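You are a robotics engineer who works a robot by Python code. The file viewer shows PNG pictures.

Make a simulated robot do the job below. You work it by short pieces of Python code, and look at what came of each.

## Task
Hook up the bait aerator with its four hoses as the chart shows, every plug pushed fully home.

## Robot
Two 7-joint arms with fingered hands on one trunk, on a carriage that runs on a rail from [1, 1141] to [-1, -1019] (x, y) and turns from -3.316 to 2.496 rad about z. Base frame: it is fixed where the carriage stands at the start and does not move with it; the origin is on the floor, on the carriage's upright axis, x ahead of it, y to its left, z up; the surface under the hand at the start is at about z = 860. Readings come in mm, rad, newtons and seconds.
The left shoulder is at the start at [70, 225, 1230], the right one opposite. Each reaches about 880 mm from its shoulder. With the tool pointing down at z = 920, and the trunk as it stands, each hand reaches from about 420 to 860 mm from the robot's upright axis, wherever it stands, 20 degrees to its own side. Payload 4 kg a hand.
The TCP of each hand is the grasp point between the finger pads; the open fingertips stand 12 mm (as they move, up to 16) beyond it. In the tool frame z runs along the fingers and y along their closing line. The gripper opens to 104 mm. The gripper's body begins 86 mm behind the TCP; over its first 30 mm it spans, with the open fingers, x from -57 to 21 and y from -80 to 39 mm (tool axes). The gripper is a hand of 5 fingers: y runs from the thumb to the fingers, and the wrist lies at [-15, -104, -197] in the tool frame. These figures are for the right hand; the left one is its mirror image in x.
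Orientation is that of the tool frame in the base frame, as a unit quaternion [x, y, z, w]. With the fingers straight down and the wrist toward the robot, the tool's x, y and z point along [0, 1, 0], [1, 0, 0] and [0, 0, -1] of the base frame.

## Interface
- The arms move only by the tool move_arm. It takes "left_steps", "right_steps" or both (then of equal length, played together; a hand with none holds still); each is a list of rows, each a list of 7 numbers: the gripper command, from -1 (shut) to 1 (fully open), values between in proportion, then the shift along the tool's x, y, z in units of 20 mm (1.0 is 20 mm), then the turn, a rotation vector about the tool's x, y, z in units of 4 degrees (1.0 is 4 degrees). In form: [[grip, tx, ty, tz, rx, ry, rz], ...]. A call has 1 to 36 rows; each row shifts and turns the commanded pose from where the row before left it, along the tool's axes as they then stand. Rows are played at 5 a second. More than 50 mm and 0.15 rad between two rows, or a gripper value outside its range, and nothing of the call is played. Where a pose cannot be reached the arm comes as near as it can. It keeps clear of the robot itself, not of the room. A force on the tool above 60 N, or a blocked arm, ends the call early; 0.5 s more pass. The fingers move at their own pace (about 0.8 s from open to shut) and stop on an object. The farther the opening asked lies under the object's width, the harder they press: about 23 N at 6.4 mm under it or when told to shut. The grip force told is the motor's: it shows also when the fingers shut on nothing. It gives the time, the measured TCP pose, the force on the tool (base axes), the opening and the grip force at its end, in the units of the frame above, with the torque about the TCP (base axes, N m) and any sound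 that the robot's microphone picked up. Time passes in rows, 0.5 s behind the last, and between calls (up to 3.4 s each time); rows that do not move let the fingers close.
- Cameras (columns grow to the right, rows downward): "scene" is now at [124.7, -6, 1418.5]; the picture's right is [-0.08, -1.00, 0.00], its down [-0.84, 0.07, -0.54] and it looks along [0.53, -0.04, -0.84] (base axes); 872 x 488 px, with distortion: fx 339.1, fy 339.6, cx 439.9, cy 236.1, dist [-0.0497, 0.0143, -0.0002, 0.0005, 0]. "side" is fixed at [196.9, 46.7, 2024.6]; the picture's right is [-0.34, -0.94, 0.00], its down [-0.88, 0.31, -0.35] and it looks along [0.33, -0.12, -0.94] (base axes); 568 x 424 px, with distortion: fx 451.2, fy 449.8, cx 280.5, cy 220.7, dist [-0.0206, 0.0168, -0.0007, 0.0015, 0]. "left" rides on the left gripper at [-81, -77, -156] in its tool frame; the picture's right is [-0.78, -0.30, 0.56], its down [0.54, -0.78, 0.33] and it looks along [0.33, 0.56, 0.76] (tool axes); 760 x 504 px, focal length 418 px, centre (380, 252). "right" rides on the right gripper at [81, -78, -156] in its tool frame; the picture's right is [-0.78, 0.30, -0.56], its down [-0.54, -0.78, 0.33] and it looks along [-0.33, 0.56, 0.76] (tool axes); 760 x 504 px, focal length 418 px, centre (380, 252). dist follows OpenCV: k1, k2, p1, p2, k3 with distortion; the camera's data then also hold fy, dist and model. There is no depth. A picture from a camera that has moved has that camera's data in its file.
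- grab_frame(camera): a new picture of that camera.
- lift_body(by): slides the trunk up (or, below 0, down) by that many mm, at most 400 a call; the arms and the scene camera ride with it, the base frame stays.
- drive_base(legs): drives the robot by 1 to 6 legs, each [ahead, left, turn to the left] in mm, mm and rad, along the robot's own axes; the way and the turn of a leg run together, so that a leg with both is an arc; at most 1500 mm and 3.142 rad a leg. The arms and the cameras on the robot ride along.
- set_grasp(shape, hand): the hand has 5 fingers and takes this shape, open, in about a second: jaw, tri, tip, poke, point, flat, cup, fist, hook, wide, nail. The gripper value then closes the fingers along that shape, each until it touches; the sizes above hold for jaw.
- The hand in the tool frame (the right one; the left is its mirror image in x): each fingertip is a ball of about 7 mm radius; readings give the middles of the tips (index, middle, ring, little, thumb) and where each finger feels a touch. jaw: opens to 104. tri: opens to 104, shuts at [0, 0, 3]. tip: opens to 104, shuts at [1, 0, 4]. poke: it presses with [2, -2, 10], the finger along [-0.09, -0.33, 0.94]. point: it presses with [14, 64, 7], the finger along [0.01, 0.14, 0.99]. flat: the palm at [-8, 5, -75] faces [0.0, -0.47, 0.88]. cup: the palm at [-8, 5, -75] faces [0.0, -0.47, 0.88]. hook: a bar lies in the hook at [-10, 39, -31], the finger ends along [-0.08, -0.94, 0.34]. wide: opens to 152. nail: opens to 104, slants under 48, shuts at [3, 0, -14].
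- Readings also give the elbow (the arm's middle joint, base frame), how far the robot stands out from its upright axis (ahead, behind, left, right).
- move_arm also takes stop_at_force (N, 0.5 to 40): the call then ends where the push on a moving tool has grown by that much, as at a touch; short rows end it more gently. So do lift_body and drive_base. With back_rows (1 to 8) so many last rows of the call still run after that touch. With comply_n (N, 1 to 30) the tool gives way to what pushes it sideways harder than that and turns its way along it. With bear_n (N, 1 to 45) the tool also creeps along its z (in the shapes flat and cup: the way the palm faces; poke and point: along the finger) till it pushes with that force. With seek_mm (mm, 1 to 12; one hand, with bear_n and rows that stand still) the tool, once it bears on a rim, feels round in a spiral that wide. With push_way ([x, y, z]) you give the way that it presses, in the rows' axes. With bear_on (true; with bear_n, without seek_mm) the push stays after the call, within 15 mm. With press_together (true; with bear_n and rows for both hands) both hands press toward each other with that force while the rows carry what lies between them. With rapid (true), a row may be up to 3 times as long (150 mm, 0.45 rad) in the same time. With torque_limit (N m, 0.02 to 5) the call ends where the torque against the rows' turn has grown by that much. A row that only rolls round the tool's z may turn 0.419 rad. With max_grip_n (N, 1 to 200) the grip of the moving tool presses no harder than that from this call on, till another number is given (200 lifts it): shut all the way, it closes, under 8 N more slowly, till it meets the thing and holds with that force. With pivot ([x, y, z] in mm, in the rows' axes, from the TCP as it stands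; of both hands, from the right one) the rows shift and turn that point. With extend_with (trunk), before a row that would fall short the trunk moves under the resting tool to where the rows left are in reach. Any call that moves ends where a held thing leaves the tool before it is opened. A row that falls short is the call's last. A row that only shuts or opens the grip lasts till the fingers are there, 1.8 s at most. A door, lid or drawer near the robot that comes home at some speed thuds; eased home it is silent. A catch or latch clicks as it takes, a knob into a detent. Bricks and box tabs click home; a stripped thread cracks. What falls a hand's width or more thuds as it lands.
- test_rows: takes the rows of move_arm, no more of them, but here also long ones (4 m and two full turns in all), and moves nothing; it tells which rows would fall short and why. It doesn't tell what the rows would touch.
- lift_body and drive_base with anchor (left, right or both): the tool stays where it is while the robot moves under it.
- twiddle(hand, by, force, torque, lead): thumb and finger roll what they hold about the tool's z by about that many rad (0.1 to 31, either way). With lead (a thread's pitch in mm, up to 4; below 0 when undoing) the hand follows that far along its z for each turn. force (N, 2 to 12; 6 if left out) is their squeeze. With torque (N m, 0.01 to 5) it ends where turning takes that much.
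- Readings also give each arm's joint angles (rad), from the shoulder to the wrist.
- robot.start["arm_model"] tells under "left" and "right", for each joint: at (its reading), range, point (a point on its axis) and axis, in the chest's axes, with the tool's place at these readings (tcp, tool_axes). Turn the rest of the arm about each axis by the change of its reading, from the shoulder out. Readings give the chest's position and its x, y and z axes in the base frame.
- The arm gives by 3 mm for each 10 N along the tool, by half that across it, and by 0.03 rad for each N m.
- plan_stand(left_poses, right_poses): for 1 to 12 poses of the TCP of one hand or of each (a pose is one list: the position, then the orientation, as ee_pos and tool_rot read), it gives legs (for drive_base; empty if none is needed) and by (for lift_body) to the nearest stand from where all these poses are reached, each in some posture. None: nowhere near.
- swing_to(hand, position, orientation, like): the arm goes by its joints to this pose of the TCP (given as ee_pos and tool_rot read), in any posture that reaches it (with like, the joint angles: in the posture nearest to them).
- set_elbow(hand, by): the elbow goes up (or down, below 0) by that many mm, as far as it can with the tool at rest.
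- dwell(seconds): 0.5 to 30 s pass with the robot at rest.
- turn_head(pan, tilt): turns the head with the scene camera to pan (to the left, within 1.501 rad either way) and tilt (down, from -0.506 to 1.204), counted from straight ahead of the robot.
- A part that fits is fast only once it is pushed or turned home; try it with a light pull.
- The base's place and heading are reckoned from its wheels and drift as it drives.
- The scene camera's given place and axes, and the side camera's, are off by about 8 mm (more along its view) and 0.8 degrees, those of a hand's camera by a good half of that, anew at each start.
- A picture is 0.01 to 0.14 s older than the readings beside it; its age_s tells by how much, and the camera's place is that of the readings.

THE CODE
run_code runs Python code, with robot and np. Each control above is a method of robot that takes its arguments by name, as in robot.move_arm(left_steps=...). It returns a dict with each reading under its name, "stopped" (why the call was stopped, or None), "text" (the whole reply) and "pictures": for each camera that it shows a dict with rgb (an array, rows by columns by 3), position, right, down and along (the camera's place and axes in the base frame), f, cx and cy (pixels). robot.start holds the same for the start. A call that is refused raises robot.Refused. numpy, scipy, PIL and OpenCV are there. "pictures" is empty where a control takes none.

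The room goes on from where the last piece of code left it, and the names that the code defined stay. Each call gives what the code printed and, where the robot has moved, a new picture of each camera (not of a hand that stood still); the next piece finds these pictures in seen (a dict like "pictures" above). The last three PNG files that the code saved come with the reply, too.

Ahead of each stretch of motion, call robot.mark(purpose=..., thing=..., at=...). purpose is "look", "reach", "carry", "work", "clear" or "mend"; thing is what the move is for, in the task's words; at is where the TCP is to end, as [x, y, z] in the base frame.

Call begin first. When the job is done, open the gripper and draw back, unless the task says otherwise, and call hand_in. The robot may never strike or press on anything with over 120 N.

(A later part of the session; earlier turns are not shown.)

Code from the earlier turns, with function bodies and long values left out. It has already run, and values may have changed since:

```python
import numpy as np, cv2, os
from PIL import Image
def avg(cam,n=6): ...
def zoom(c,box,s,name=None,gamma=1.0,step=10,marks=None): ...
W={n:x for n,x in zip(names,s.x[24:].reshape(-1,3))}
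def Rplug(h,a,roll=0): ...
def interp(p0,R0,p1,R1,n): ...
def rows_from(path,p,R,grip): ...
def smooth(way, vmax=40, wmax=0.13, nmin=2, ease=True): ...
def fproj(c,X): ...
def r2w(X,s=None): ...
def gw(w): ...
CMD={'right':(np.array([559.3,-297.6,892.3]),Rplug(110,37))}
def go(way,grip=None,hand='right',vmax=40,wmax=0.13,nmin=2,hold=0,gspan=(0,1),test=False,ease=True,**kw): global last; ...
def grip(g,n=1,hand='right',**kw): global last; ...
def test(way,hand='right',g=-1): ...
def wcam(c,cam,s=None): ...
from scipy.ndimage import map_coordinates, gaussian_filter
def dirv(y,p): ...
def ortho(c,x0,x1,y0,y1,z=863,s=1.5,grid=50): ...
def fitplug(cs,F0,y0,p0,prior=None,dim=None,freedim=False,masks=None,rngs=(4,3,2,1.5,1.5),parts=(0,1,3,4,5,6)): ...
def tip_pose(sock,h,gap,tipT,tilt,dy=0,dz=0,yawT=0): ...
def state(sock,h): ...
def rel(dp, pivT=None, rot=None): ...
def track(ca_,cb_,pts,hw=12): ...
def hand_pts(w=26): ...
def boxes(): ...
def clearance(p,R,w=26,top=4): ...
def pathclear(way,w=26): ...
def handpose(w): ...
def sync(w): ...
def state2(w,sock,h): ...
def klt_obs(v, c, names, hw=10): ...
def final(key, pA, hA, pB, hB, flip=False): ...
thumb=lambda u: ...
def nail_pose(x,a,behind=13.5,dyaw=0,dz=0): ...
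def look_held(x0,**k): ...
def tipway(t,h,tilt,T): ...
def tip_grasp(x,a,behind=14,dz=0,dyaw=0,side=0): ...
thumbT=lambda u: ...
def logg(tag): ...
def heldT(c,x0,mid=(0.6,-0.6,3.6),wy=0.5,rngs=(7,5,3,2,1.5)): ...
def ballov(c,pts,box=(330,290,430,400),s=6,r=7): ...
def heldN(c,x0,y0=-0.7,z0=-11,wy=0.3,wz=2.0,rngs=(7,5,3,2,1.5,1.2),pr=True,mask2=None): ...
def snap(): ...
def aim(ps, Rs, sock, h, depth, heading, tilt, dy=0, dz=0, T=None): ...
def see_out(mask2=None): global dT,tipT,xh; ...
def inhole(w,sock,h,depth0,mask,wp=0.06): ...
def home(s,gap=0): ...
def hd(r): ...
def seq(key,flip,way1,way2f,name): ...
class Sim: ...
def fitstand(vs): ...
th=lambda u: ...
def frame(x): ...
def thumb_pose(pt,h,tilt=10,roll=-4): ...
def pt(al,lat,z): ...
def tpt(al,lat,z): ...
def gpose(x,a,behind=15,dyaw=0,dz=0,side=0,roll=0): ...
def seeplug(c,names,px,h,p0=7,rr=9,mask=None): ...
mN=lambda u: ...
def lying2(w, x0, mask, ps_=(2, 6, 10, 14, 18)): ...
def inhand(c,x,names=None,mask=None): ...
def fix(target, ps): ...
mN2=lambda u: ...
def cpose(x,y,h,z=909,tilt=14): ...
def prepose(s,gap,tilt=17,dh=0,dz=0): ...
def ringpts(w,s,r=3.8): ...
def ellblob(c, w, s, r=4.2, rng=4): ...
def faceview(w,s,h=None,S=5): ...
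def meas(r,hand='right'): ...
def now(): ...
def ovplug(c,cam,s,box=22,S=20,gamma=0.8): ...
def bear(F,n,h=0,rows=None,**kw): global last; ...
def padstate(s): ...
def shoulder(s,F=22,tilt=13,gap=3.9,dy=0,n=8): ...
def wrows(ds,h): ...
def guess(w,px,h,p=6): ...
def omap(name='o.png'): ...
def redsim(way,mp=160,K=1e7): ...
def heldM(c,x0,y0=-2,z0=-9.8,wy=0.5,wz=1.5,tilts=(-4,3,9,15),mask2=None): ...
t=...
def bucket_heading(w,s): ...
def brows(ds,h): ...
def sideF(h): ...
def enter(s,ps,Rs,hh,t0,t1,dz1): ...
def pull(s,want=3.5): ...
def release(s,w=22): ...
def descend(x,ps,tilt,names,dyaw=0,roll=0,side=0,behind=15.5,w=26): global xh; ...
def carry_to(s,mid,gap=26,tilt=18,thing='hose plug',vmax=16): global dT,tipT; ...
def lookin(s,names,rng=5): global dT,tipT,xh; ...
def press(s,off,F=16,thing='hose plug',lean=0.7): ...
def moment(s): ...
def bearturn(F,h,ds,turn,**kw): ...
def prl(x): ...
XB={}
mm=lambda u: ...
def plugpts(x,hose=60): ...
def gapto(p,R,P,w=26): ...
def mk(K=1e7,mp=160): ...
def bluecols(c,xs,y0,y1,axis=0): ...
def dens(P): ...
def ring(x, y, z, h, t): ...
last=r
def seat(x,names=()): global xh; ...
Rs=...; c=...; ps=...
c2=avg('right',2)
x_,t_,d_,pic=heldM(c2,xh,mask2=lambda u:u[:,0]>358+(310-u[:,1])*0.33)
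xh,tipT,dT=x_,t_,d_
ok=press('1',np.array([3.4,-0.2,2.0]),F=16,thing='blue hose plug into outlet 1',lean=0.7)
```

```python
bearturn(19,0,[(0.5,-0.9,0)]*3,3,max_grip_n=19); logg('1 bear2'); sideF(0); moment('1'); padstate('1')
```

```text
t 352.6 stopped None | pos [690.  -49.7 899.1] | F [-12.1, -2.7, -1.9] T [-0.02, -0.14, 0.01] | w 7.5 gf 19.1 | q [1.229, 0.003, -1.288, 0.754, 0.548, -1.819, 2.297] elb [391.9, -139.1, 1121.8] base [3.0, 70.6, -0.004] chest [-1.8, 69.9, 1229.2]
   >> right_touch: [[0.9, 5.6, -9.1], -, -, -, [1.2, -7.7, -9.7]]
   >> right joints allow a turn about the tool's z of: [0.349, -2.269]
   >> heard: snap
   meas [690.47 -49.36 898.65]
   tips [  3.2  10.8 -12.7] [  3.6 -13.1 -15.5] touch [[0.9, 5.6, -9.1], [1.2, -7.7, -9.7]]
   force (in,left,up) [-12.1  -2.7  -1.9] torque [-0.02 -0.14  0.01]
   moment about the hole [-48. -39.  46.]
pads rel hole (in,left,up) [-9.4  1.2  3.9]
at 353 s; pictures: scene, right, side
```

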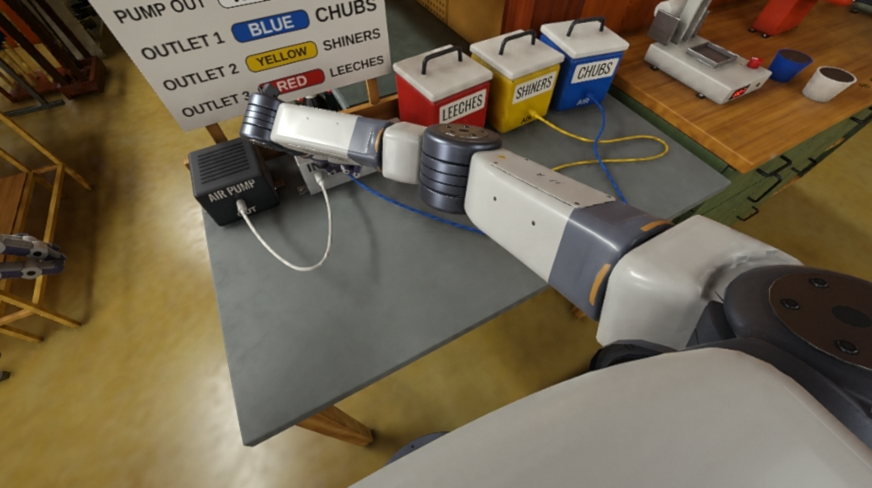

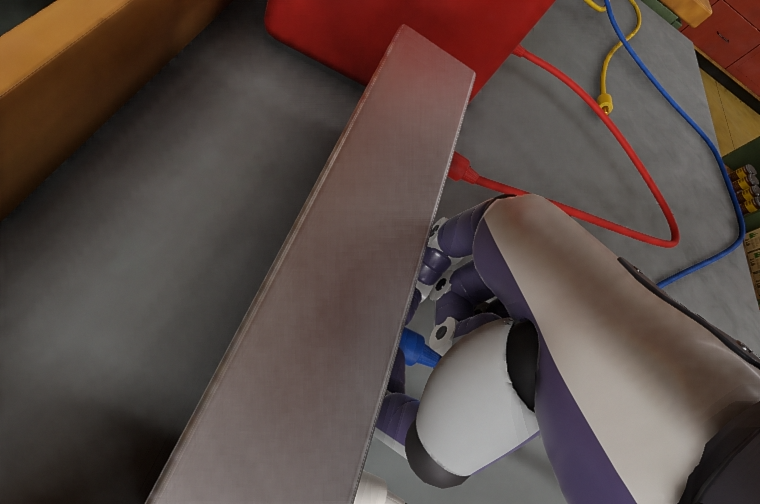

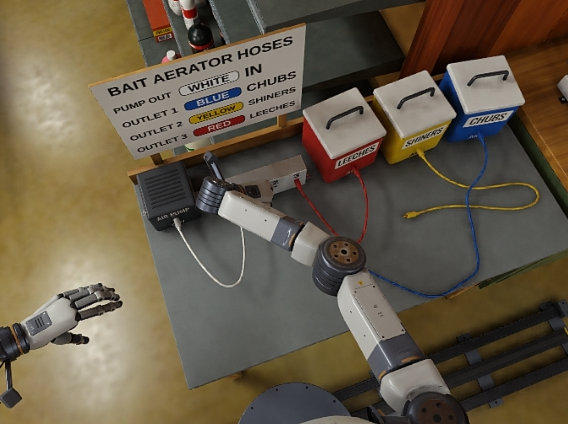

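```python
robot.mark(purpose='work',thing='blue hose plug in outlet 1',at=(meas(last)[0]-[2,0,0]).round(0).tolist())
Fp=pull('1',want=4.5); logg('1 pull')
sd=avg('side',3); c=avg('right',2); wsd=wcam(sd,'side'); w=wcam(c,'right')
x=XB['y2']; P3=np.array([x[:3]+13.7*dirv(*x[3:5]),x[:3],x[:3]-24*dirv(*x[3:5])])
u=fproj(wsd,x[:3])[0].astype(int); v=fproj(w,x[:3])[0].astype(int)
Image.fromarray(np.hstack([zoom(sd,(u[0]-20,u[1]-20,u[0]+20,u[1]+20),16,marks=fproj(wsd,P3)),zoom(c,(v[0]-20,v[1]-25,v[0]+20,v[1]+15),16,marks=fproj(w,P3))])).save('p.png')
Image.fromarray(ortho(wsd,200,780,-900,300,s=1.3)).save('o.png')
```

```text
t 354.0 stopped None | pos [685.7 -50.6 899.9] | F [6.9, 3.7, -0.2] T [-0.01, 0.05, 0.12] | w 7.1 gf 18.7 | q [1.216, 0.035, -1.283, 0.829, 0.543, -1.847, 2.314] elb [391.1, -148.3, 1117.8] base [3.0, 70.7, -0.004] chest [2.3, 70.1, 1229.1]
   >> left_mean force: [-0.17, 0.24, -0.4]
   >> right_mean force: [6.72, 1.7, -0.29]
   >> right_touch: [[0.7, 4.6, -8.9], -, -, -, [5.6, -8.0, -10.4]]
   >> right joints allow a turn about the tool's z of: [0.349, -2.269]
   meas [686.7 -51.2 898.8] err [2.2 1.  0.2] [ 0.16 -0.23  0.48]
   pull 6.7 N, hand moved -3.8
   force (in,left,up) [ 6.9  3.7 -0.2] torque [-0.01  0.05  0.12]
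   tips [  3.1   9.7 -12.9] [  5.6 -13.5 -14.8] touch [[0.7, 4.6, -8.9], [5.6, -8.0, -10.4]]
at 354 s; pictures: scene, right, side, p.png, o.png
```

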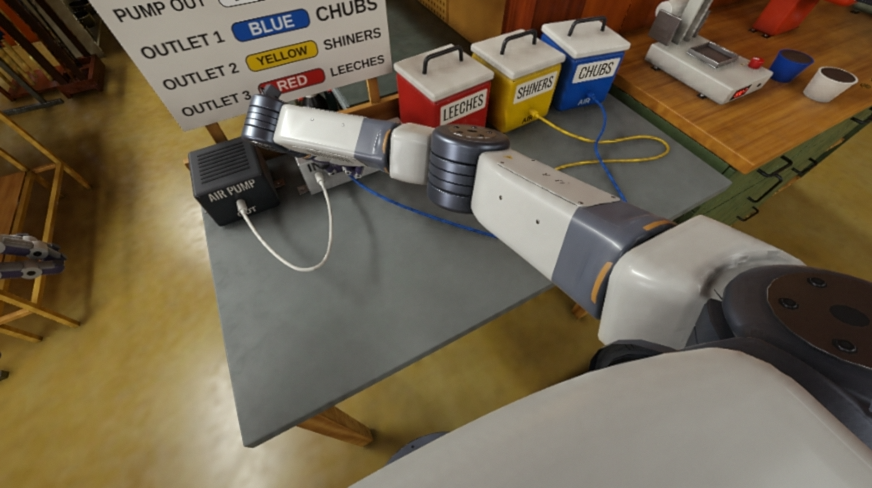

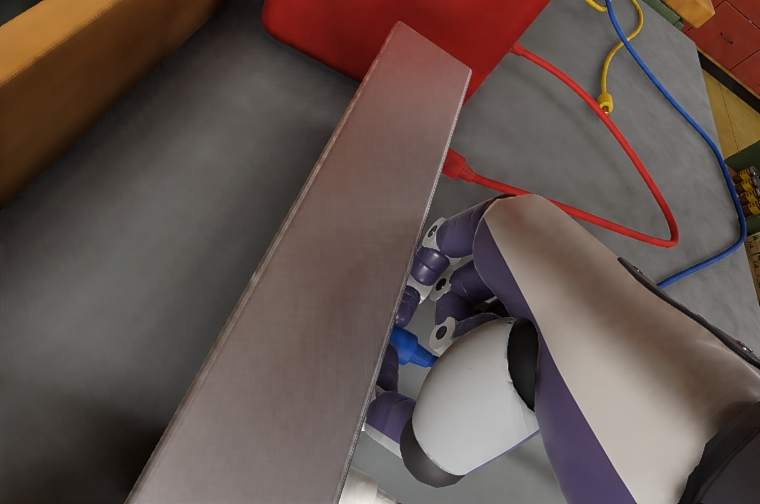

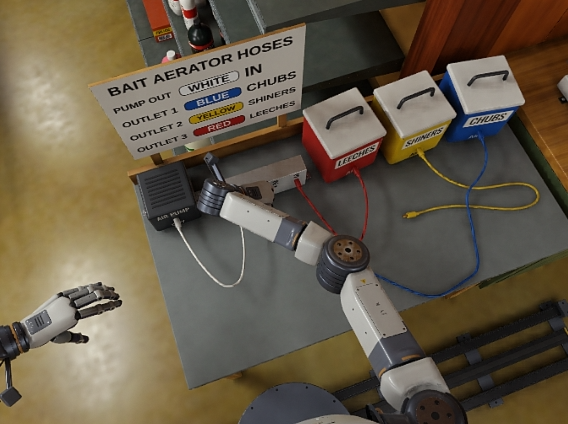

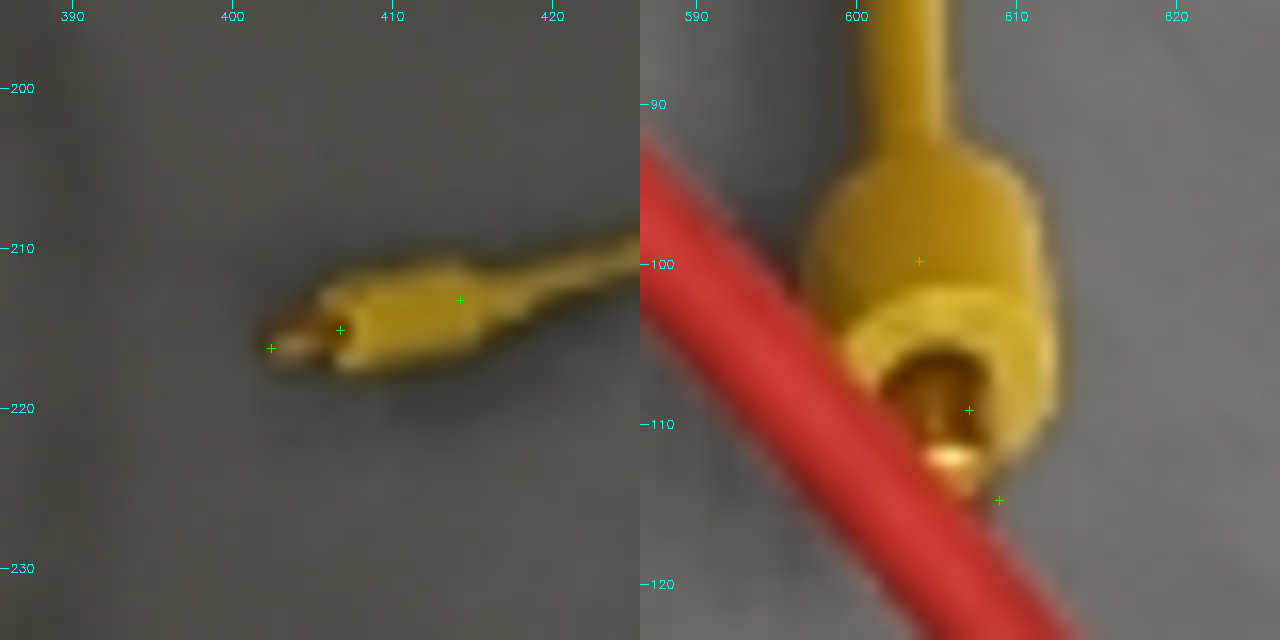

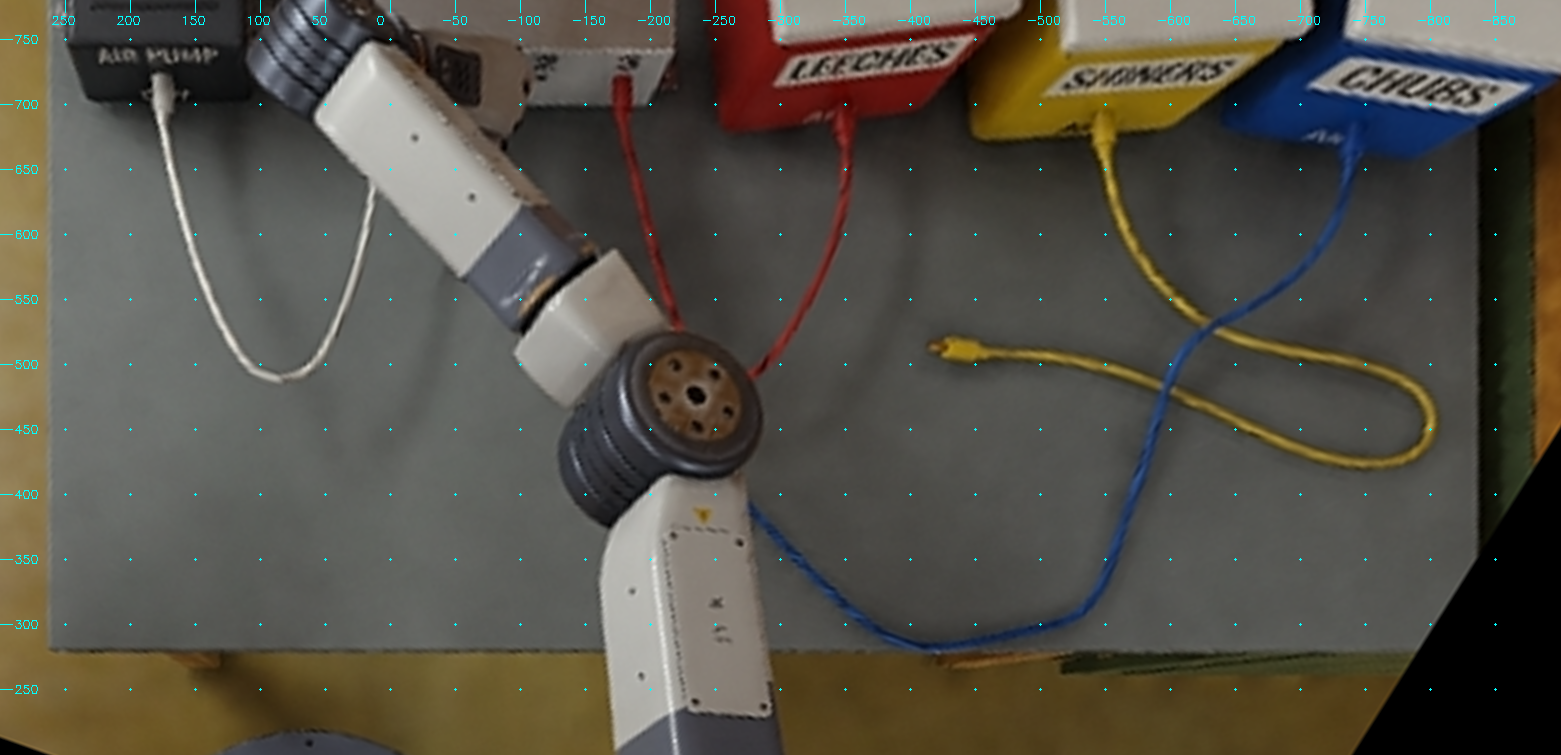

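```python
x=XB['y2'].copy(); x[:3]=[511,-423.3,872]; x[3]=np.radians(87); x[4]=np.radians(10)
pg,Rg=gpose(x,17,15.5)
p,R=CMD['right']
mid=[(np.array([640,-65,955.]),Rplug(4,11)),(np.array([560,-250,968.]),Rplug(45,14)),(pg+[6,30,85],Rplug(80,17)),(pg+[0,0,50],Rg),(pg+[0,0,30],Rg)]
midy=[cpose(500,-410,92,900,17),cpose(455,-330,98,925,18),cpose(440,-235,82,935,19),cpose(520,-145,42,935,19),cpose(600,-115,12,925,18)]
t=test([(p+[-6,0,20],R)]+mid+[(pg,Rg),(pg+[0,0,12],Rg)]+midy+[prepose('2',26,16)]); print(t)
if 'every row' in t:
    robot.mark(purpose='clear',thing='blue hose plug in outlet 1',at=(p+[-6,0,20]).round(0).tolist())
    up_=release('1',20)
    robot.mark(purpose='reach',thing='free yellow hose plug',at=mid[-1][0].round(0).tolist())
    pathclear([up_]+mid,22)
    r=go([up_]+mid,grip=gw(30),gspan=(0.3,0.8),vmax=32,wmax=0.12,hold=1)
    c=avg('right',3); w=wcam(c,'right'); print(fproj(w,x[:3]-12*dirv(*x[3:5])))
    x,pic=lying2(w,x,mm,ps_=(4,10,16)); ps,Rs=handpose(w); print(ps,now()[0]); Image.fromarray(pic).save('p.png')
```

```text
Traceback (most recent call last):
  File "code199", line 6, in <module>
    t=test([(p+[-6,0,20],R)]+mid+[(pg,Rg),(pg+[0,0,12],Rg)]+midy+[prepose('2',26,16)]); print(t)
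  File "code20", line 6, in test
    t=robot.test_rows(**{hand+'_steps':rows_from(path,*CMD[hand],g)}); return t['text'].split('\n')[0]
Refused: the rows must be a list of 1 to 36 entries
at 354 s; pictures: none, as the robot has not moved
```

```python
def test2(way,n=2):
    p,R=CMD['right']; path=[]
    for a,b in way:
        path+=interp(p,R,np.array(a,float),b,n); p,R=path[-1]
    return robot.test_rows(right_steps=rows_from(path,*CMD['right'],-1))['text'].split('\n')[0]
t=test2([(p+[-6,0,20],R)]+mid+[(pg,Rg),(pg+[0,0,12],Rg)]+midy+[prepose('2',26,16)]); print(t)
if 'every row' in t:
    robot.mark(purpose='clear',thing='blue hose plug in outlet 1',at=(p+[-6,0,20]).round(0).tolist())
    up_=release('1',20)
    robot.mark(purpose='reach',thing='free yellow hose plug',at=mid[-1][0].round(0).tolist())
    pathclear([up_]+mid,22)
    r=go([up_]+mid,grip=gw(30),gspan=(0.3,0.8),vmax=32,wmax=0.12,hold=1)
    c=avg('right',3); w=wcam(c,'right'); print(fproj(w,x[:3]-12*dirv(*x[3:5])))
    x,pic=lying2(w,x,mm,ps_=(4,10,16)); ps,Rs=handpose(w); print(ps,now()[0]); Image.fromarray(pic).save('p.png')
```

```text
every row is in reach
t 354.9 stopped None | pos [685.8 -51.4 898.8] | F [-1.0, 0.1, 0.3] T [-0.05, 0.0, -0.04] | w 21.7 gf 0.1 | q [1.218, 0.028, -1.281, 0.808, 0.543, -1.84, 2.311] elb [390.1, -145.3, 1114.2] base [3.0, 70.6, -0.004] chest [0.7, 70.0, 1228.9]
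   >> right joints allow a turn about the tool's z of: [0.349, -2.269]
   meas [686.7 -50.8 897.7] err [-0.   0.4 -1.2] [ 0.17 -0.02  0.18]
min clearance (('manifold', (np.float64(7.2), [2.0, -18.0, -14.0])), array([685., -51., 903.]))
t 358.9 stopped None | pos [ 514.  -439.3  888.3] | F [0.9, 0.2, 0.3] T [0.03, 0.01, -0.01] | w 28.5 gf 0.0 | q [0.99, 1.466, -1.415, 1.485, 1.979, -0.504, -0.148] elb [116.3, -493.8, 1204.0] base [3.0, 70.6, -0.004] chest [0.5, 70.3, 1230.6]
   >> right joints allow a turn about the tool's z of: [0.0, 0.0]
   meas [ 514.9 -439.2  886.7] err [ 3.6 -1.2 -1.7] [ 0.36 -0.05  0.34]
[[358.9  357.09]]
4 -> [ 510.5 -425.4  871.5] [85.2 10.7] rms 0.19 (np.int64(68), np.int64(10))
10 -> [ 510.5 -425.4  871.6] [85.2 10.7] rms 0.19 (np.int64(68), np.int64(10))
16 -> [ 510.5 -425.3  871.6] [85.2 10.7] rms 0.20 (np.int64(68), np.int64(10))
[ 514.87 -439.46  886.23] [ 514.85 -439.33  886.68]
at 359 s; pictures: scene, right, side, p.png
```

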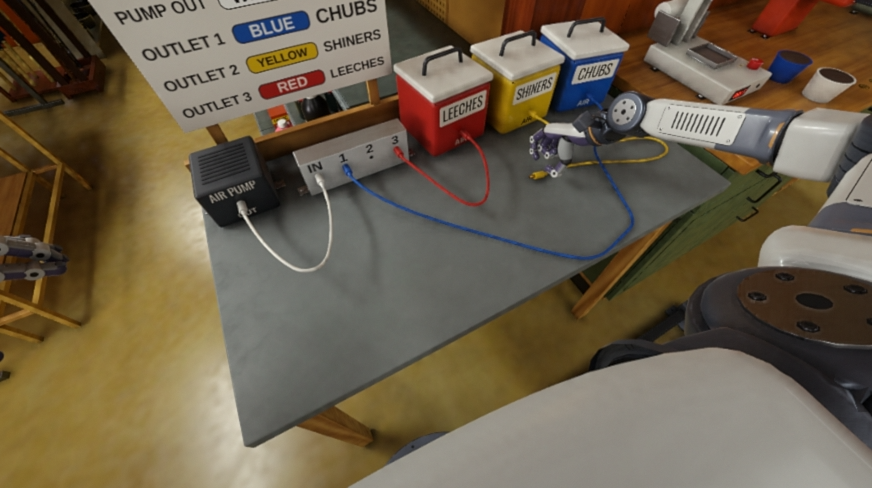

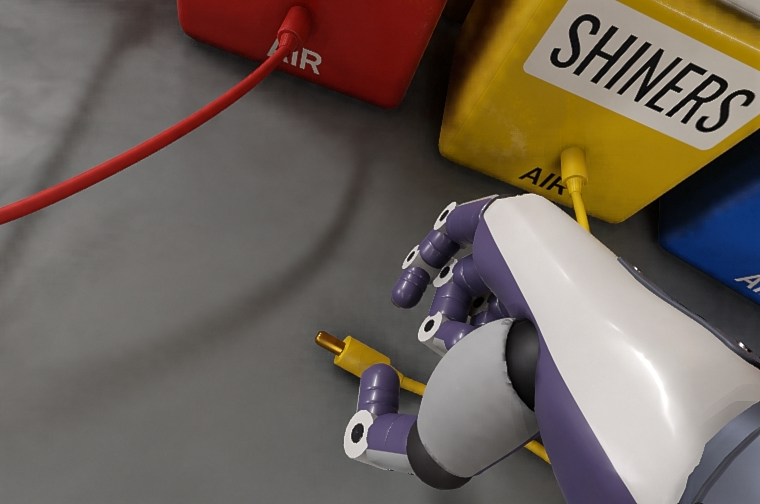

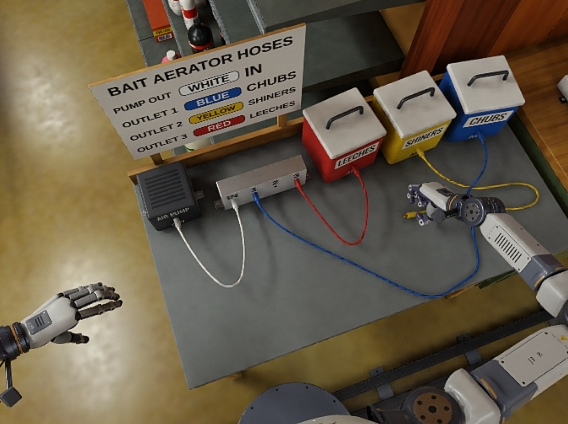

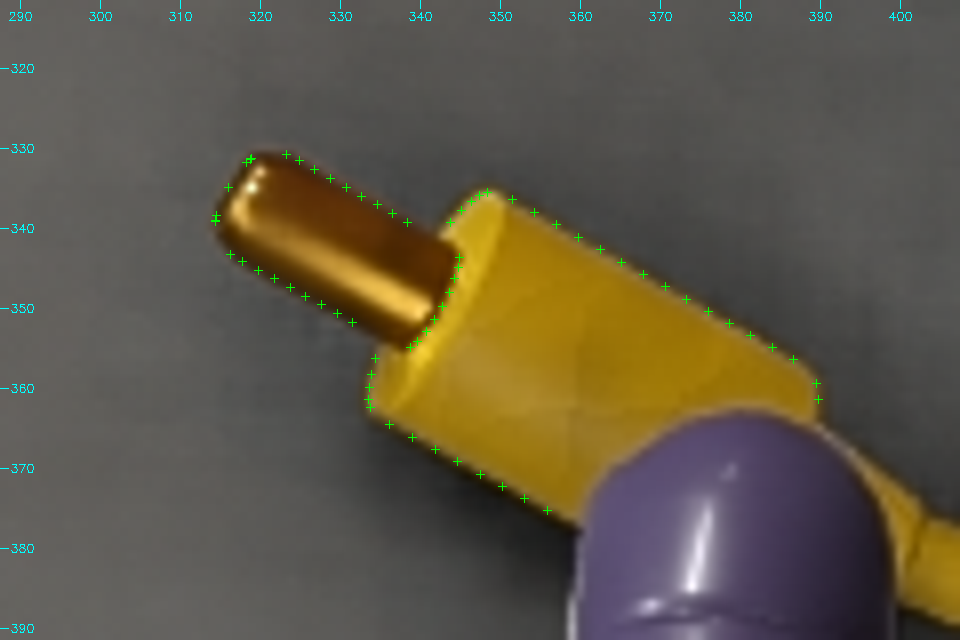

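```python
ps=(2*ps+now()[0])/3
pg,Rg=fix(gpose(x,17.5,16.3,dz=-0.2),ps); print(pg); pathclear([(pg,Rg)],26)
robot.mark(purpose='reach',thing='free yellow hose plug',at=pg.round(0).tolist())
r=go([(pg+[0,0,14],Rg),(pg,Rg)],grip=gw(25),gspan=(0,0.6),vmax=8,wmax=0.06,hold=1)
if r is not None:
    ok,xg,pic=seat(x); print(ok)
    if ok: grip(-1,3,max_grip_n=10); logg('y2 grip')
```

```text
[ 506.68 -439.54  859.35]
min clearance (('SHI', (np.float64(98.6), [2.0, 52.0, -39.0])), array([ 511., -438.,  885.]))
t 360.5 stopped None | pos [ 508.4 -441.4  857.4] | F [0.1, -0.5, 0.5] T [-0.02, 0.0, 0.03] | w 24.8 gf 0.1 | q [0.925, 1.445, -1.433, 1.463, 2.032, -0.414, -0.187] elb [118.3, -492.6, 1194.4] base [3.0, 70.6, -0.004] chest [0.5, 70.4, 1230.6]
   >> right joints allow a turn about the tool's z of: [0.0, 0.0]
   meas [ 509.3 -440.7  856. ] err [ 2.6 -1.2 -3.3] [ 0.29 -0.31  0.22]
10.688248852070693 -> [ 510.7 -424.7  870.9] [85.4 10.3] rms 0.21 (np.int64(83), np.int64(10))
behind 17.0 axis at pads [  2.8   0.1 -11.6] dir [0.1 7.4] hand [ 509.4 -440.5  856. ] [ 509.2 -440.8  856. ]
True
t 362.5 stopped None | pos [ 508.5 -441.4  857.6] | F [0.9, -1.4, 0.2] T [-0.02, 0.0, 0.03] | w 8.9 gf 9.7 | q [0.925, 1.445, -1.433, 1.463, 2.03, -0.414, -0.187] elb [118.3, -492.6, 1194.4] base [3.0, 70.6, -0.004] chest [0.4, 70.3, 1230.6]
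   >> left_mean force: [0.05, 0.15, -0.1]
   >> right_mean force: [-0.02, -0.15, 0.21]
   >> right_touch: [[1.2, 5.8, -8.9], -, -, -, [1.2, -7.4, -10.2]]
   >> right joints allow a turn about the tool's z of: [0.0, 0.0]
   tips [2.5, 11.4, -13.5] [2.9, -14.0, -15.5]
   tips [  2.5  11.4 -13.5] [  2.9 -14.  -15.5] touch [[1.2, 5.8, -8.9], [1.2, -7.4, -10.2]]
at 362 s; pictures: scene, right, side
```

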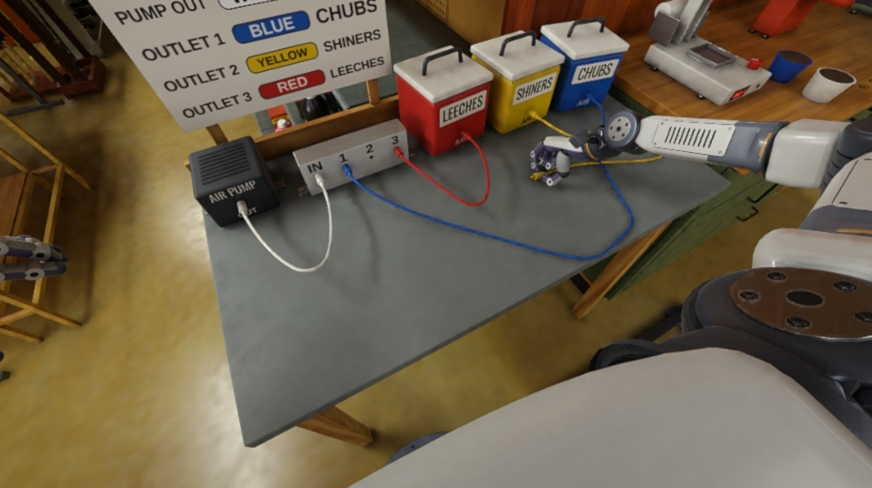

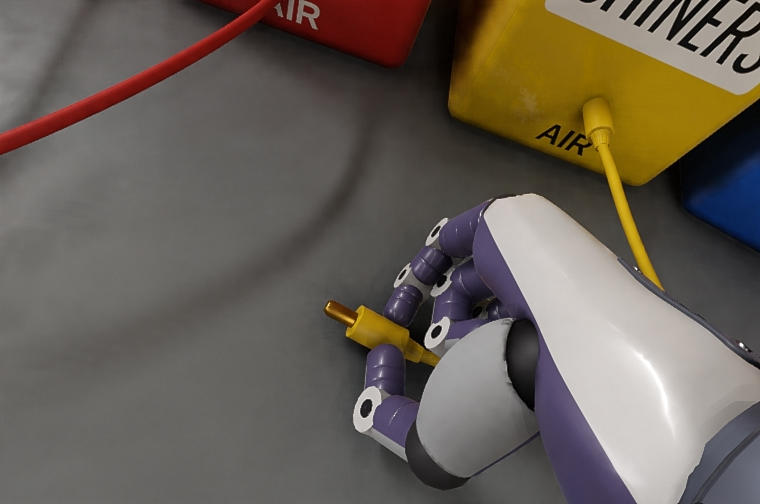

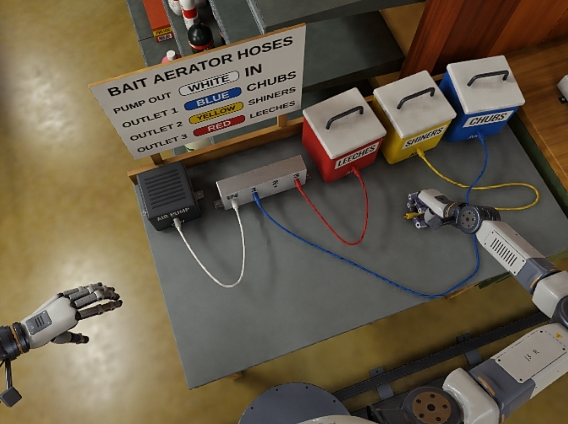

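```python
sd=avg('side',3); sc=avg('scene',3); wsd=wcam(sd,'side'); wsc=wcam(sc,'scene')
def colmap(c,k):
    im=gaussian_filter(c['rgb'].astype(float),(.7,.7,0)); return im[...,2]-im[...,0] if k=='b' else im[...,0]-(im[...,1]+im[...,2])/2
def lift3(pts,k):
    A=colmap(sd,k); B=colmap(sc,k); out=[]
    for i,q in enumerate(pts):
        t=pts[min(i+1,len(pts)-1)]-pts[max(i-1,0)]; t/=np.linalg.norm(t); n=np.array([-t[1],t[0]])
        S,Z=np.meshgrid(np.arange(-25,25,.5),np.arange(860,925,.5)); X=np.c_[q[0]+S.ravel()*n[0],q[1]+S.ravel()*n[1],Z.ravel()]
        a=fproj(wsd,X); b=fproj(wsc,X); v=map_coordinates(A,[a[:,1],a[:,0]],order=3)+map_coordinates(B,[b[:,1],b[:,0]],order=3); out.append(X[v.argmax()])
    return np.array(out)
B3=lift3(np.array([[660,-52],[630,-64],[600,-83],[560,-116],[520,-152],[480,-190],[440,-228],[400,-268],[350,-322.]]),'b'); print(B3.round(0))
R3=lift3(np.array([[660,-171],[620,-178],[570,-191],[520,-208],[490,-225],[477,-250],[490,-280],[530,-305],[580,-326],[630,-337.]]),'r'); print(R3.round(0))
def dens3(P,r): t=np.linspace(0,len(P)-1,150); return np.c_[np.array([np.interp(t,np.arange(len(P)),P[:,j]) for j in range(3)]).T,np.full(150,r)]
OB=np.vstack([dens3(B3,3),dens3(R3,3),plugpts(np.r_[W['1'],0,0],0),plugpts(np.r_[W['3'],0,0],0)])
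c=avg('right',2); xh,tipT,dT,pic=heldM(c,xh)
p,R=CMD['right']
wayy=[(p+[0,0,12],R),cpose(497,-410,90,900,17),cpose(455,-335,96,925,18),cpose(440,-240,82,935,19),cpose(515,-150,45,936,19),cpose(600,-115,12,928,18),prepose('2',26,16)]
for p_,R_ in smooth([CMD['right']]+wayy,20,0.1)[::2]+[wayy[-1],prepose('2',4,12),prepose('2',-14,10)]:
    Pp=plugpts(np.r_[r2w(p_+R_@xh[:3]),np.arctan2((R_@dT)[1],(R_@dT)[0]),np.arcsin((R_@dT)[2])],0); D=np.linalg.norm(Pp[:,None,:3]-OB[None,:,:3],axis=2)-Pp[:,3:4]-OB[None,:,3]
    print(p_.round(0),gapto(p_,R_,OB,8)[:3],'plug',D.min().round(0))
```

```text
[[ 658.  -47.  924.]
 [ 627.  -58.  914.]
 [ 597.  -79.  898.]
 [ 556. -112.  888.]
 [ 519. -151.  875.]
 [ 480. -190.  868.]
 [ 441. -229.  862.]
 [ 400. -268.  862.]
 [ 344. -317.  864.]]
[[ 660. -169.  913.]
 [ 621. -180.  910.]
 [ 570. -190.  916.]
 [ 521. -209.  908.]
 [ 489. -224.  908.]
 [ 476. -250.  906.]
 [ 493. -277.  924.]
 [ 528. -308.  863.]
 [ 579. -328.  898.]
 [ 631. -334.  910.]]
  starts [(np.float64(-0.9), np.float64(0.15)), (np.float64(7.4), np.float64(-0.07)), (np.float64(7.4), np.float64(-0.07)), (np.float64(7.4), np.float64(-0.08))]
held: axis at pads [  2.8  -1.4 -10.5] behind 17.2 yaw,tilt [0.6 7.4] tip [33.4 -1.1 -6.5]
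[ 507. -440.  868.] (np.float64(114.9), array([  1.,  34., -24.]), array([ 578., -328.,  897.,    3.])) plug 98.0
[ 498. -412.  889.] (np.float64(90.8), array([  1.,  29., -17.]), array([ 572., -325.,  893.,    3.])) plug 83.0
[ 479. -379.  900.] (np.float64(74.4), array([  1.,  29., -17.]), array([ 556., -319.,  882.,    3.])) plug 64.0
[ 461. -346.  911.] (np.float64(54.4), array([  1.,  29., -17.]), array([ 505., -288.,  903.,    3.])) plug 48.0
[ 451. -308.  917.] (np.float64(26.2), array([  1.,  29., -17.]), array([ 494., -278.,  922.,    3.])) plug 36.0
[ 445. -269.  921.] (np.float64(11.6), array([  1.,  29., -17.]), array([ 492., -275.,  923.,    3.])) plug 32.0
[ 448. -234.  923.] (np.float64(20.8), array([  1.,  29., -17.]), array([ 482., -259.,  912.,    3.])) plug 33.0
[ 470. -206.  924.] (np.float64(20.2), array([  1.,  29., -17.]), array([ 495., -221.,  908.,    3.])) plug 26.0
[ 493. -178.  924.] (np.float64(22.8), array([  1.,  29., -17.]), array([ 523., -209.,  909.,    3.])) plug 33.0
[ 516. -152.  924.] (np.float64(27.5), array([  1.,  29., -17.]), array([ 546., -199.,  913.,    3.])) plug 48.0
[ 545. -139.  921.] (np.float64(23.3), array([  1.,  29., -17.]), array([ 567., -191.,  916.,    3.])) plug 40.0
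[ 573. -127.  919.] (np.float64(26.4), array([  1.,  34., -24.]), array([ 582., -188.,  915.,    3.])) plug 35.0
[ 603. -116.  914.] (np.float64(22.7), array([  0., -33., -20.]), array([602., -76., 901.,   3.])) plug 30.0
[ 636. -111.  898.] (np.float64(7.0), array([  0., -33., -20.]), array([620., -63., 910.,   3.])) plug 32.0
[ 644. -110.  894.] (np.float64(6.2), array([  0., -37., -30.]), array([631., -56., 915.,   3.])) plug 35.0
[ 665. -110.  896.] (np.float64(11.0), array([  0., -41., -40.]), array([653., -49., 923.,   3.])) plug 45.0
[ 682. -110.  897.] (np.float64(11.0), array([  2.,  40., -32.]), array([ 680., -169.,  909.,    8.])) plug 45.0
at 362 s; pictures: none, as the robot has not moved
```

```python
if pathclear(wayy,12)>8:
    robot.mark(purpose='carry',thing='yellow hose plug to outlet 2',at=wayy[-1][0].round(0).tolist())
    r=go(wayy,vmax=17,wmax=0.1); logg('2 carried')
    if r is not None and r['stopped'] is None: c,w,ps,Rs=lookin('2',['2'],rng=6)
```

```text
min clearance (('manifold', (np.float64(50.7), [2.0, -13.0, -14.0])), array([ 644., -110.,  894.]))
t 369.1 stopped None | pos [ 646.2 -111.6  894.4] | F [0.2, 0.0, -1.4] T [-0.01, -0.02, -0.01] | w 8.4 gf 10.1 | q [1.138, 0.335, -1.333, 1.306, 0.546, -1.895, 2.484] elb [369.0, -251.1, 1095.6] base [3.0, 70.6, -0.004] chest [1.9, 71.7, 1229.7]
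   >> right_touch: [[1.2, 5.9, -8.9], -, -, -, [3.2, -8.4, -11.0]]
   >> right joints allow a turn about the tool's z of: [0.698, -2.618]
   meas [ 646.5 -110.9  892.6] err [ 2.7 -0.8 -1.3] [ 0.08 -0.13  0.62]
   tips [  4.4  11.4 -13.7] [  2.9 -14.  -15.5] touch [[1.2, 5.9, -8.9], [3.2, -8.4, -11.0]]
hole 2 [1.58 1.92]
  reg right [-0.56 -0.72 -0.09] [ 0.02 -0.02  0.01]
  starts [(np.float64(-1.3), np.float64(0.12)), (np.float64(5.7), np.float64(0.0)), (np.float64(5.8), np.float64(0.0)), (np.float64(6.2), np.float64(0.0))]
held: axis at pads [ 2.8 -1.7 -9.8] behind 17.8 yaw,tilt [-1.4  5.7] tip [34.1 -2.4 -6.7]
tip rel hole (in,left,up) [-22.95   0.77  -0.8 ] plug heading 2.0 pitch 10.5
seen: tip rel hole (in,left,up) [-22.34   1.13  -1.29] plug heading 2.1 pitch 10.6
at 373 s; pictures: scene, right, side, p.png
```

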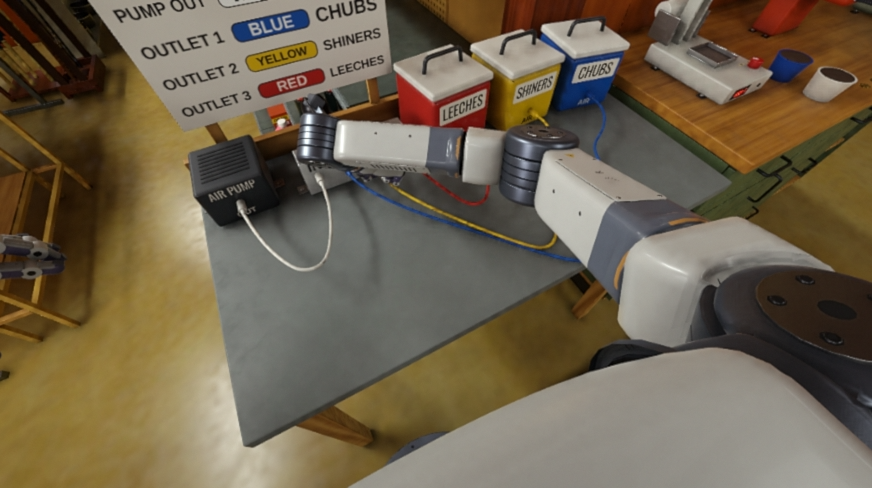

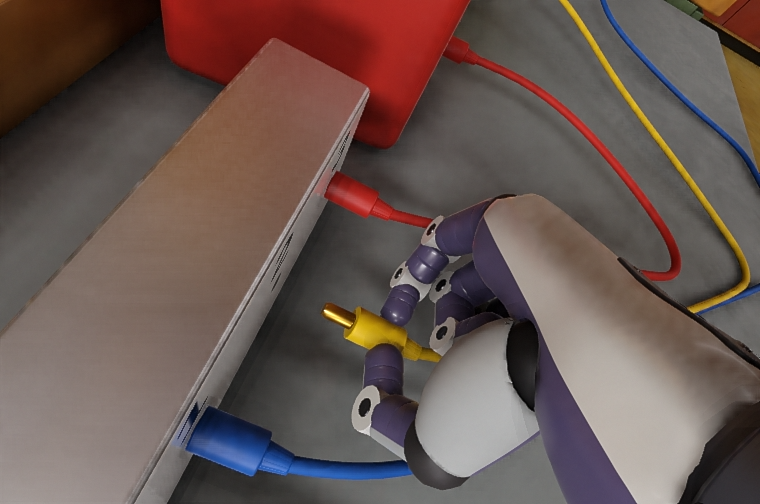

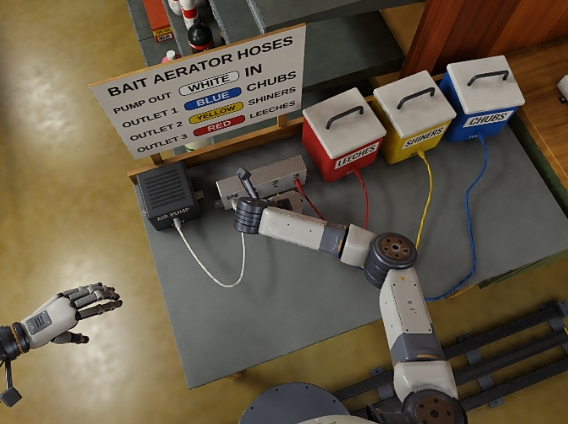

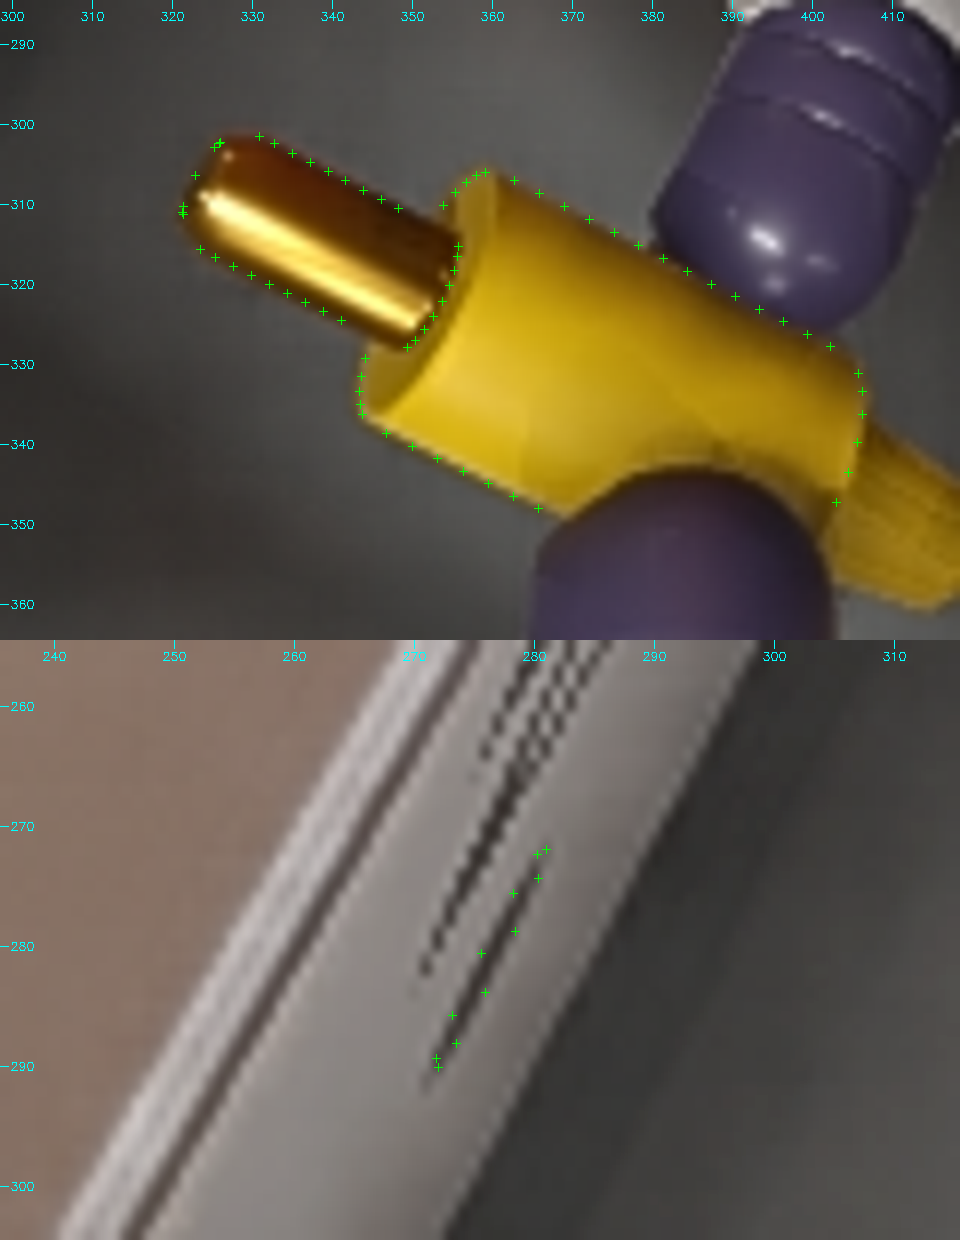

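```python
robot.mark(purpose='carry',thing='yellow hose plug into outlet 2',at=aim(ps,Rs,'2',0,7.5,-2.2,9.7,dz=1)[0].round(0).tolist())
off=enter('2',ps,Rs,-2.2,11.7,9.7,0.8)
c2=avg('right',2)
Image.fromarray(np.hstack([zoom(c,(335,295,425,370),8,gamma=.8),zoom(c2,(335,295,425,370),8,gamma=.8)])).save('p.png')
```

```text
t 374.6 stopped None | pos [ 662.3 -110.9  897. ] | F [0.0, -0.1, -0.7] T [-0.04, -0.01, -0.01] | w 8.4 gf 9.7 | q [1.176, 0.258, -1.311, 1.126, 0.585, -1.897, 2.403] elb [377.9, -223.2, 1108.1] base [3.0, 70.6, -0.004] chest [1.8, 71.6, 1229.7]
   >> right_touch: [[0.8, 5.9, -9.6], -, -, -, [4.2, -8.5, -11.1]]
   >> right joints allow a turn about the tool's z of: [1.047, -2.269]
   meas [ 662.8 -110.4  896.4] err [ 1.7 -0.6 -1.1] [ 0.13 -0.07  0.17]
tip rel hole (in,left,up) [-5.28 -0.28  0.77] plug heading -0.7 pitch 6.1
t 377.2 stopped stopped in row 8 (right hand): the force on the tool changed by as much as was asked; the commanded pose now lies on the row's line, as far along as the tool got | pos [ 673.2 -111.9  898.3] | F [-0.5, -0.1, -0.6] T [0.02, -0.02, 0.03] | w 8.5 gf 9.8 | q [1.196, 0.222, -1.307, 1.035, 0.59, -1.873, 2.351] elb [382.9, -212.6, 1111.7] base [3.0, 70.6, -0.004] chest [1.6, 71.6, 1229.7]
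   >> right_touch: [[-0.3, 5.2, -9.1], -, -, -, [2.6, -8.6, -11.8]]
   >> right joints allow a turn about the tool's z of: [0.698, -2.269]
   >> stopped in row 8 (right hand): the force on the tool changed by as much as was asked; the commanded pose now lies on the row's line, as far along as the tool got
   meas [ 673.1 -111.5  897.6] err [-0.4 -2.1 -1.1] [ 0.06 -0.6   0.37]
   tips [  4.8  10.  -13.6] [  3.2 -14.5 -14. ] touch [[-0.3, 5.2, -9.1], [2.6, -8.6, -11.8]]
   force (in,left,up) [-0.5 -0.1 -0.6] torque [ 0.02 -0.02  0.03]
tip rel hole (in,left,up) [ 5.35 -1.21  1.07] plug heading -0.5 pitch 4.6
at 377 s; pictures: scene, right, side, p.png
```

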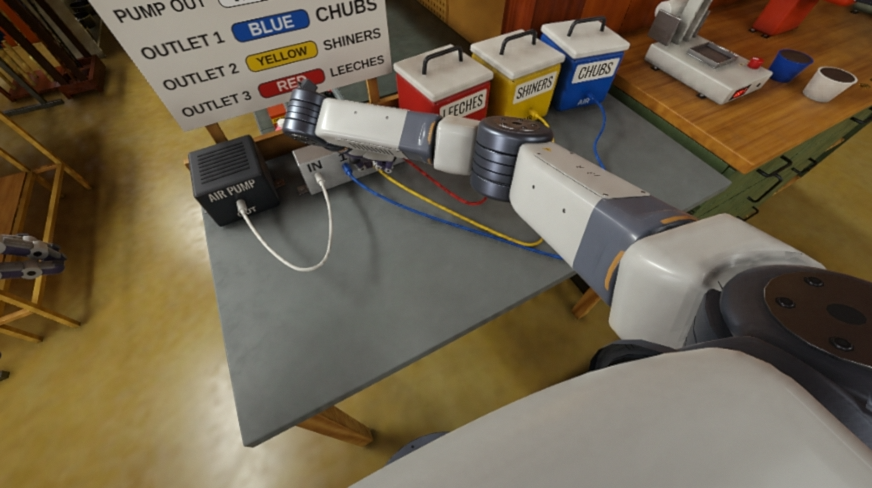

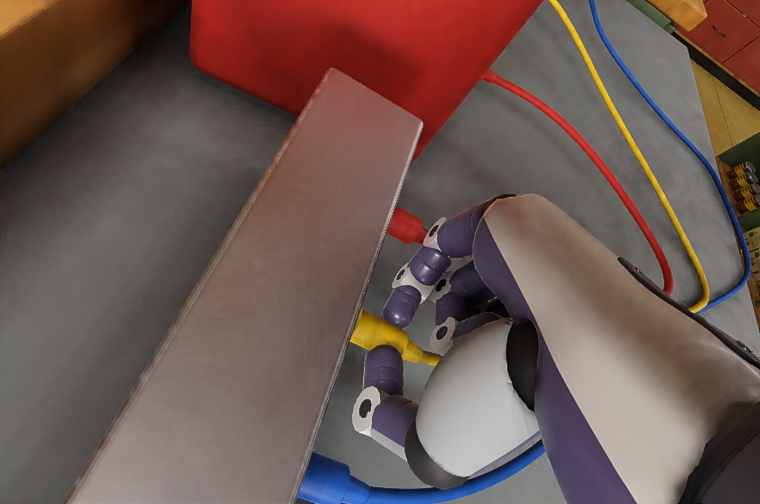

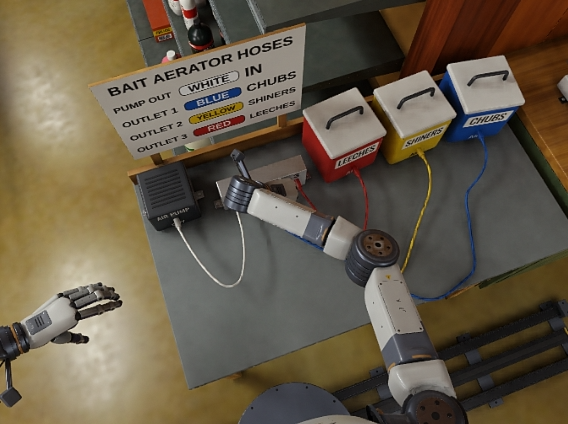

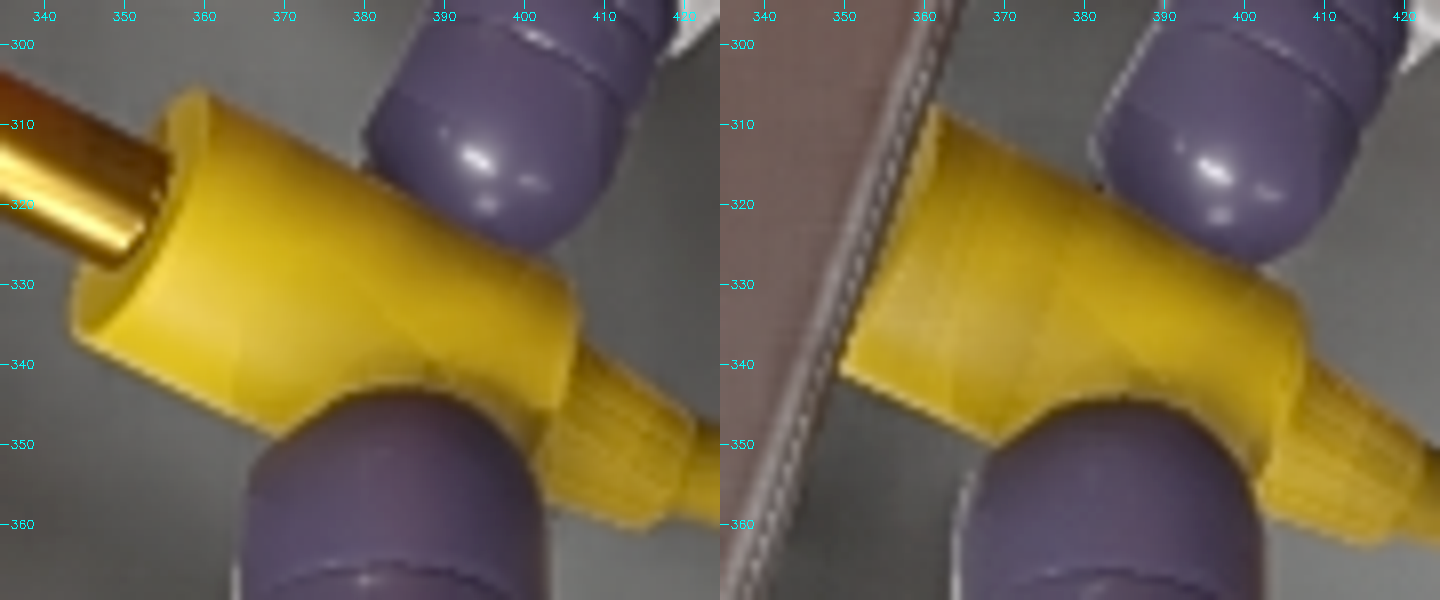

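```python
padstate('2')
robot.mark(purpose='work',thing='yellow hose plug into outlet 2',at=(CMD['right'][0]+[13.7-off[0],0,0]).round(0).tolist())
f=(12-off[0])/4
bear(17,0,0,rows=brows([(f,0.55,0)]*4+[(0.2,0.35,0)]*4,0),max_grip_n=17); logg('2 bear'); sideF(0); state('2',0); moment('2'); padstate('2')
```

```text
pads rel hole (in,left,up) [-26.8  -1.1   2.9]
t 379.2 stopped None | pos [ 681.2 -109.9  899.7] | F [-13.6, -3.3, 1.4] T [0.02, -0.15, 0.03] | w 8.1 gf 17.1 | q [1.21, 0.178, -1.306, 0.941, 0.583, -1.841, 2.32] elb [386.1, -198.8, 1113.8] base [3.0, 70.6, -0.004] chest [-2.5, 68.5, 1228.6]
   >> right_touch: [[0.4, 5.6, -9.6], -, -, -, [-0.5, -7.9, -11.2]]
   >> right joints allow a turn about the tool's z of: [0.524, -2.269]
   meas [ 682.81 -109.64  898.24]
   tips [  2.9  10.3 -13.4] [  2.  -13.  -14.6] touch [[0.4, 5.6, -9.6], [-0.5, -7.9, -11.2]]
   force (in,left,up) [-13.6  -3.3   1.4] torque [ 0.02 -0.15  0.03]
tip rel hole (in,left,up) [15.11  0.52  1.63] plug heading -0.8 pitch 4.5
   moment about the hole [-17.  31.  94.]
pads rel hole (in,left,up) [-17.1   0.8   3.5]
at 379 s; pictures: scene, right, side
```

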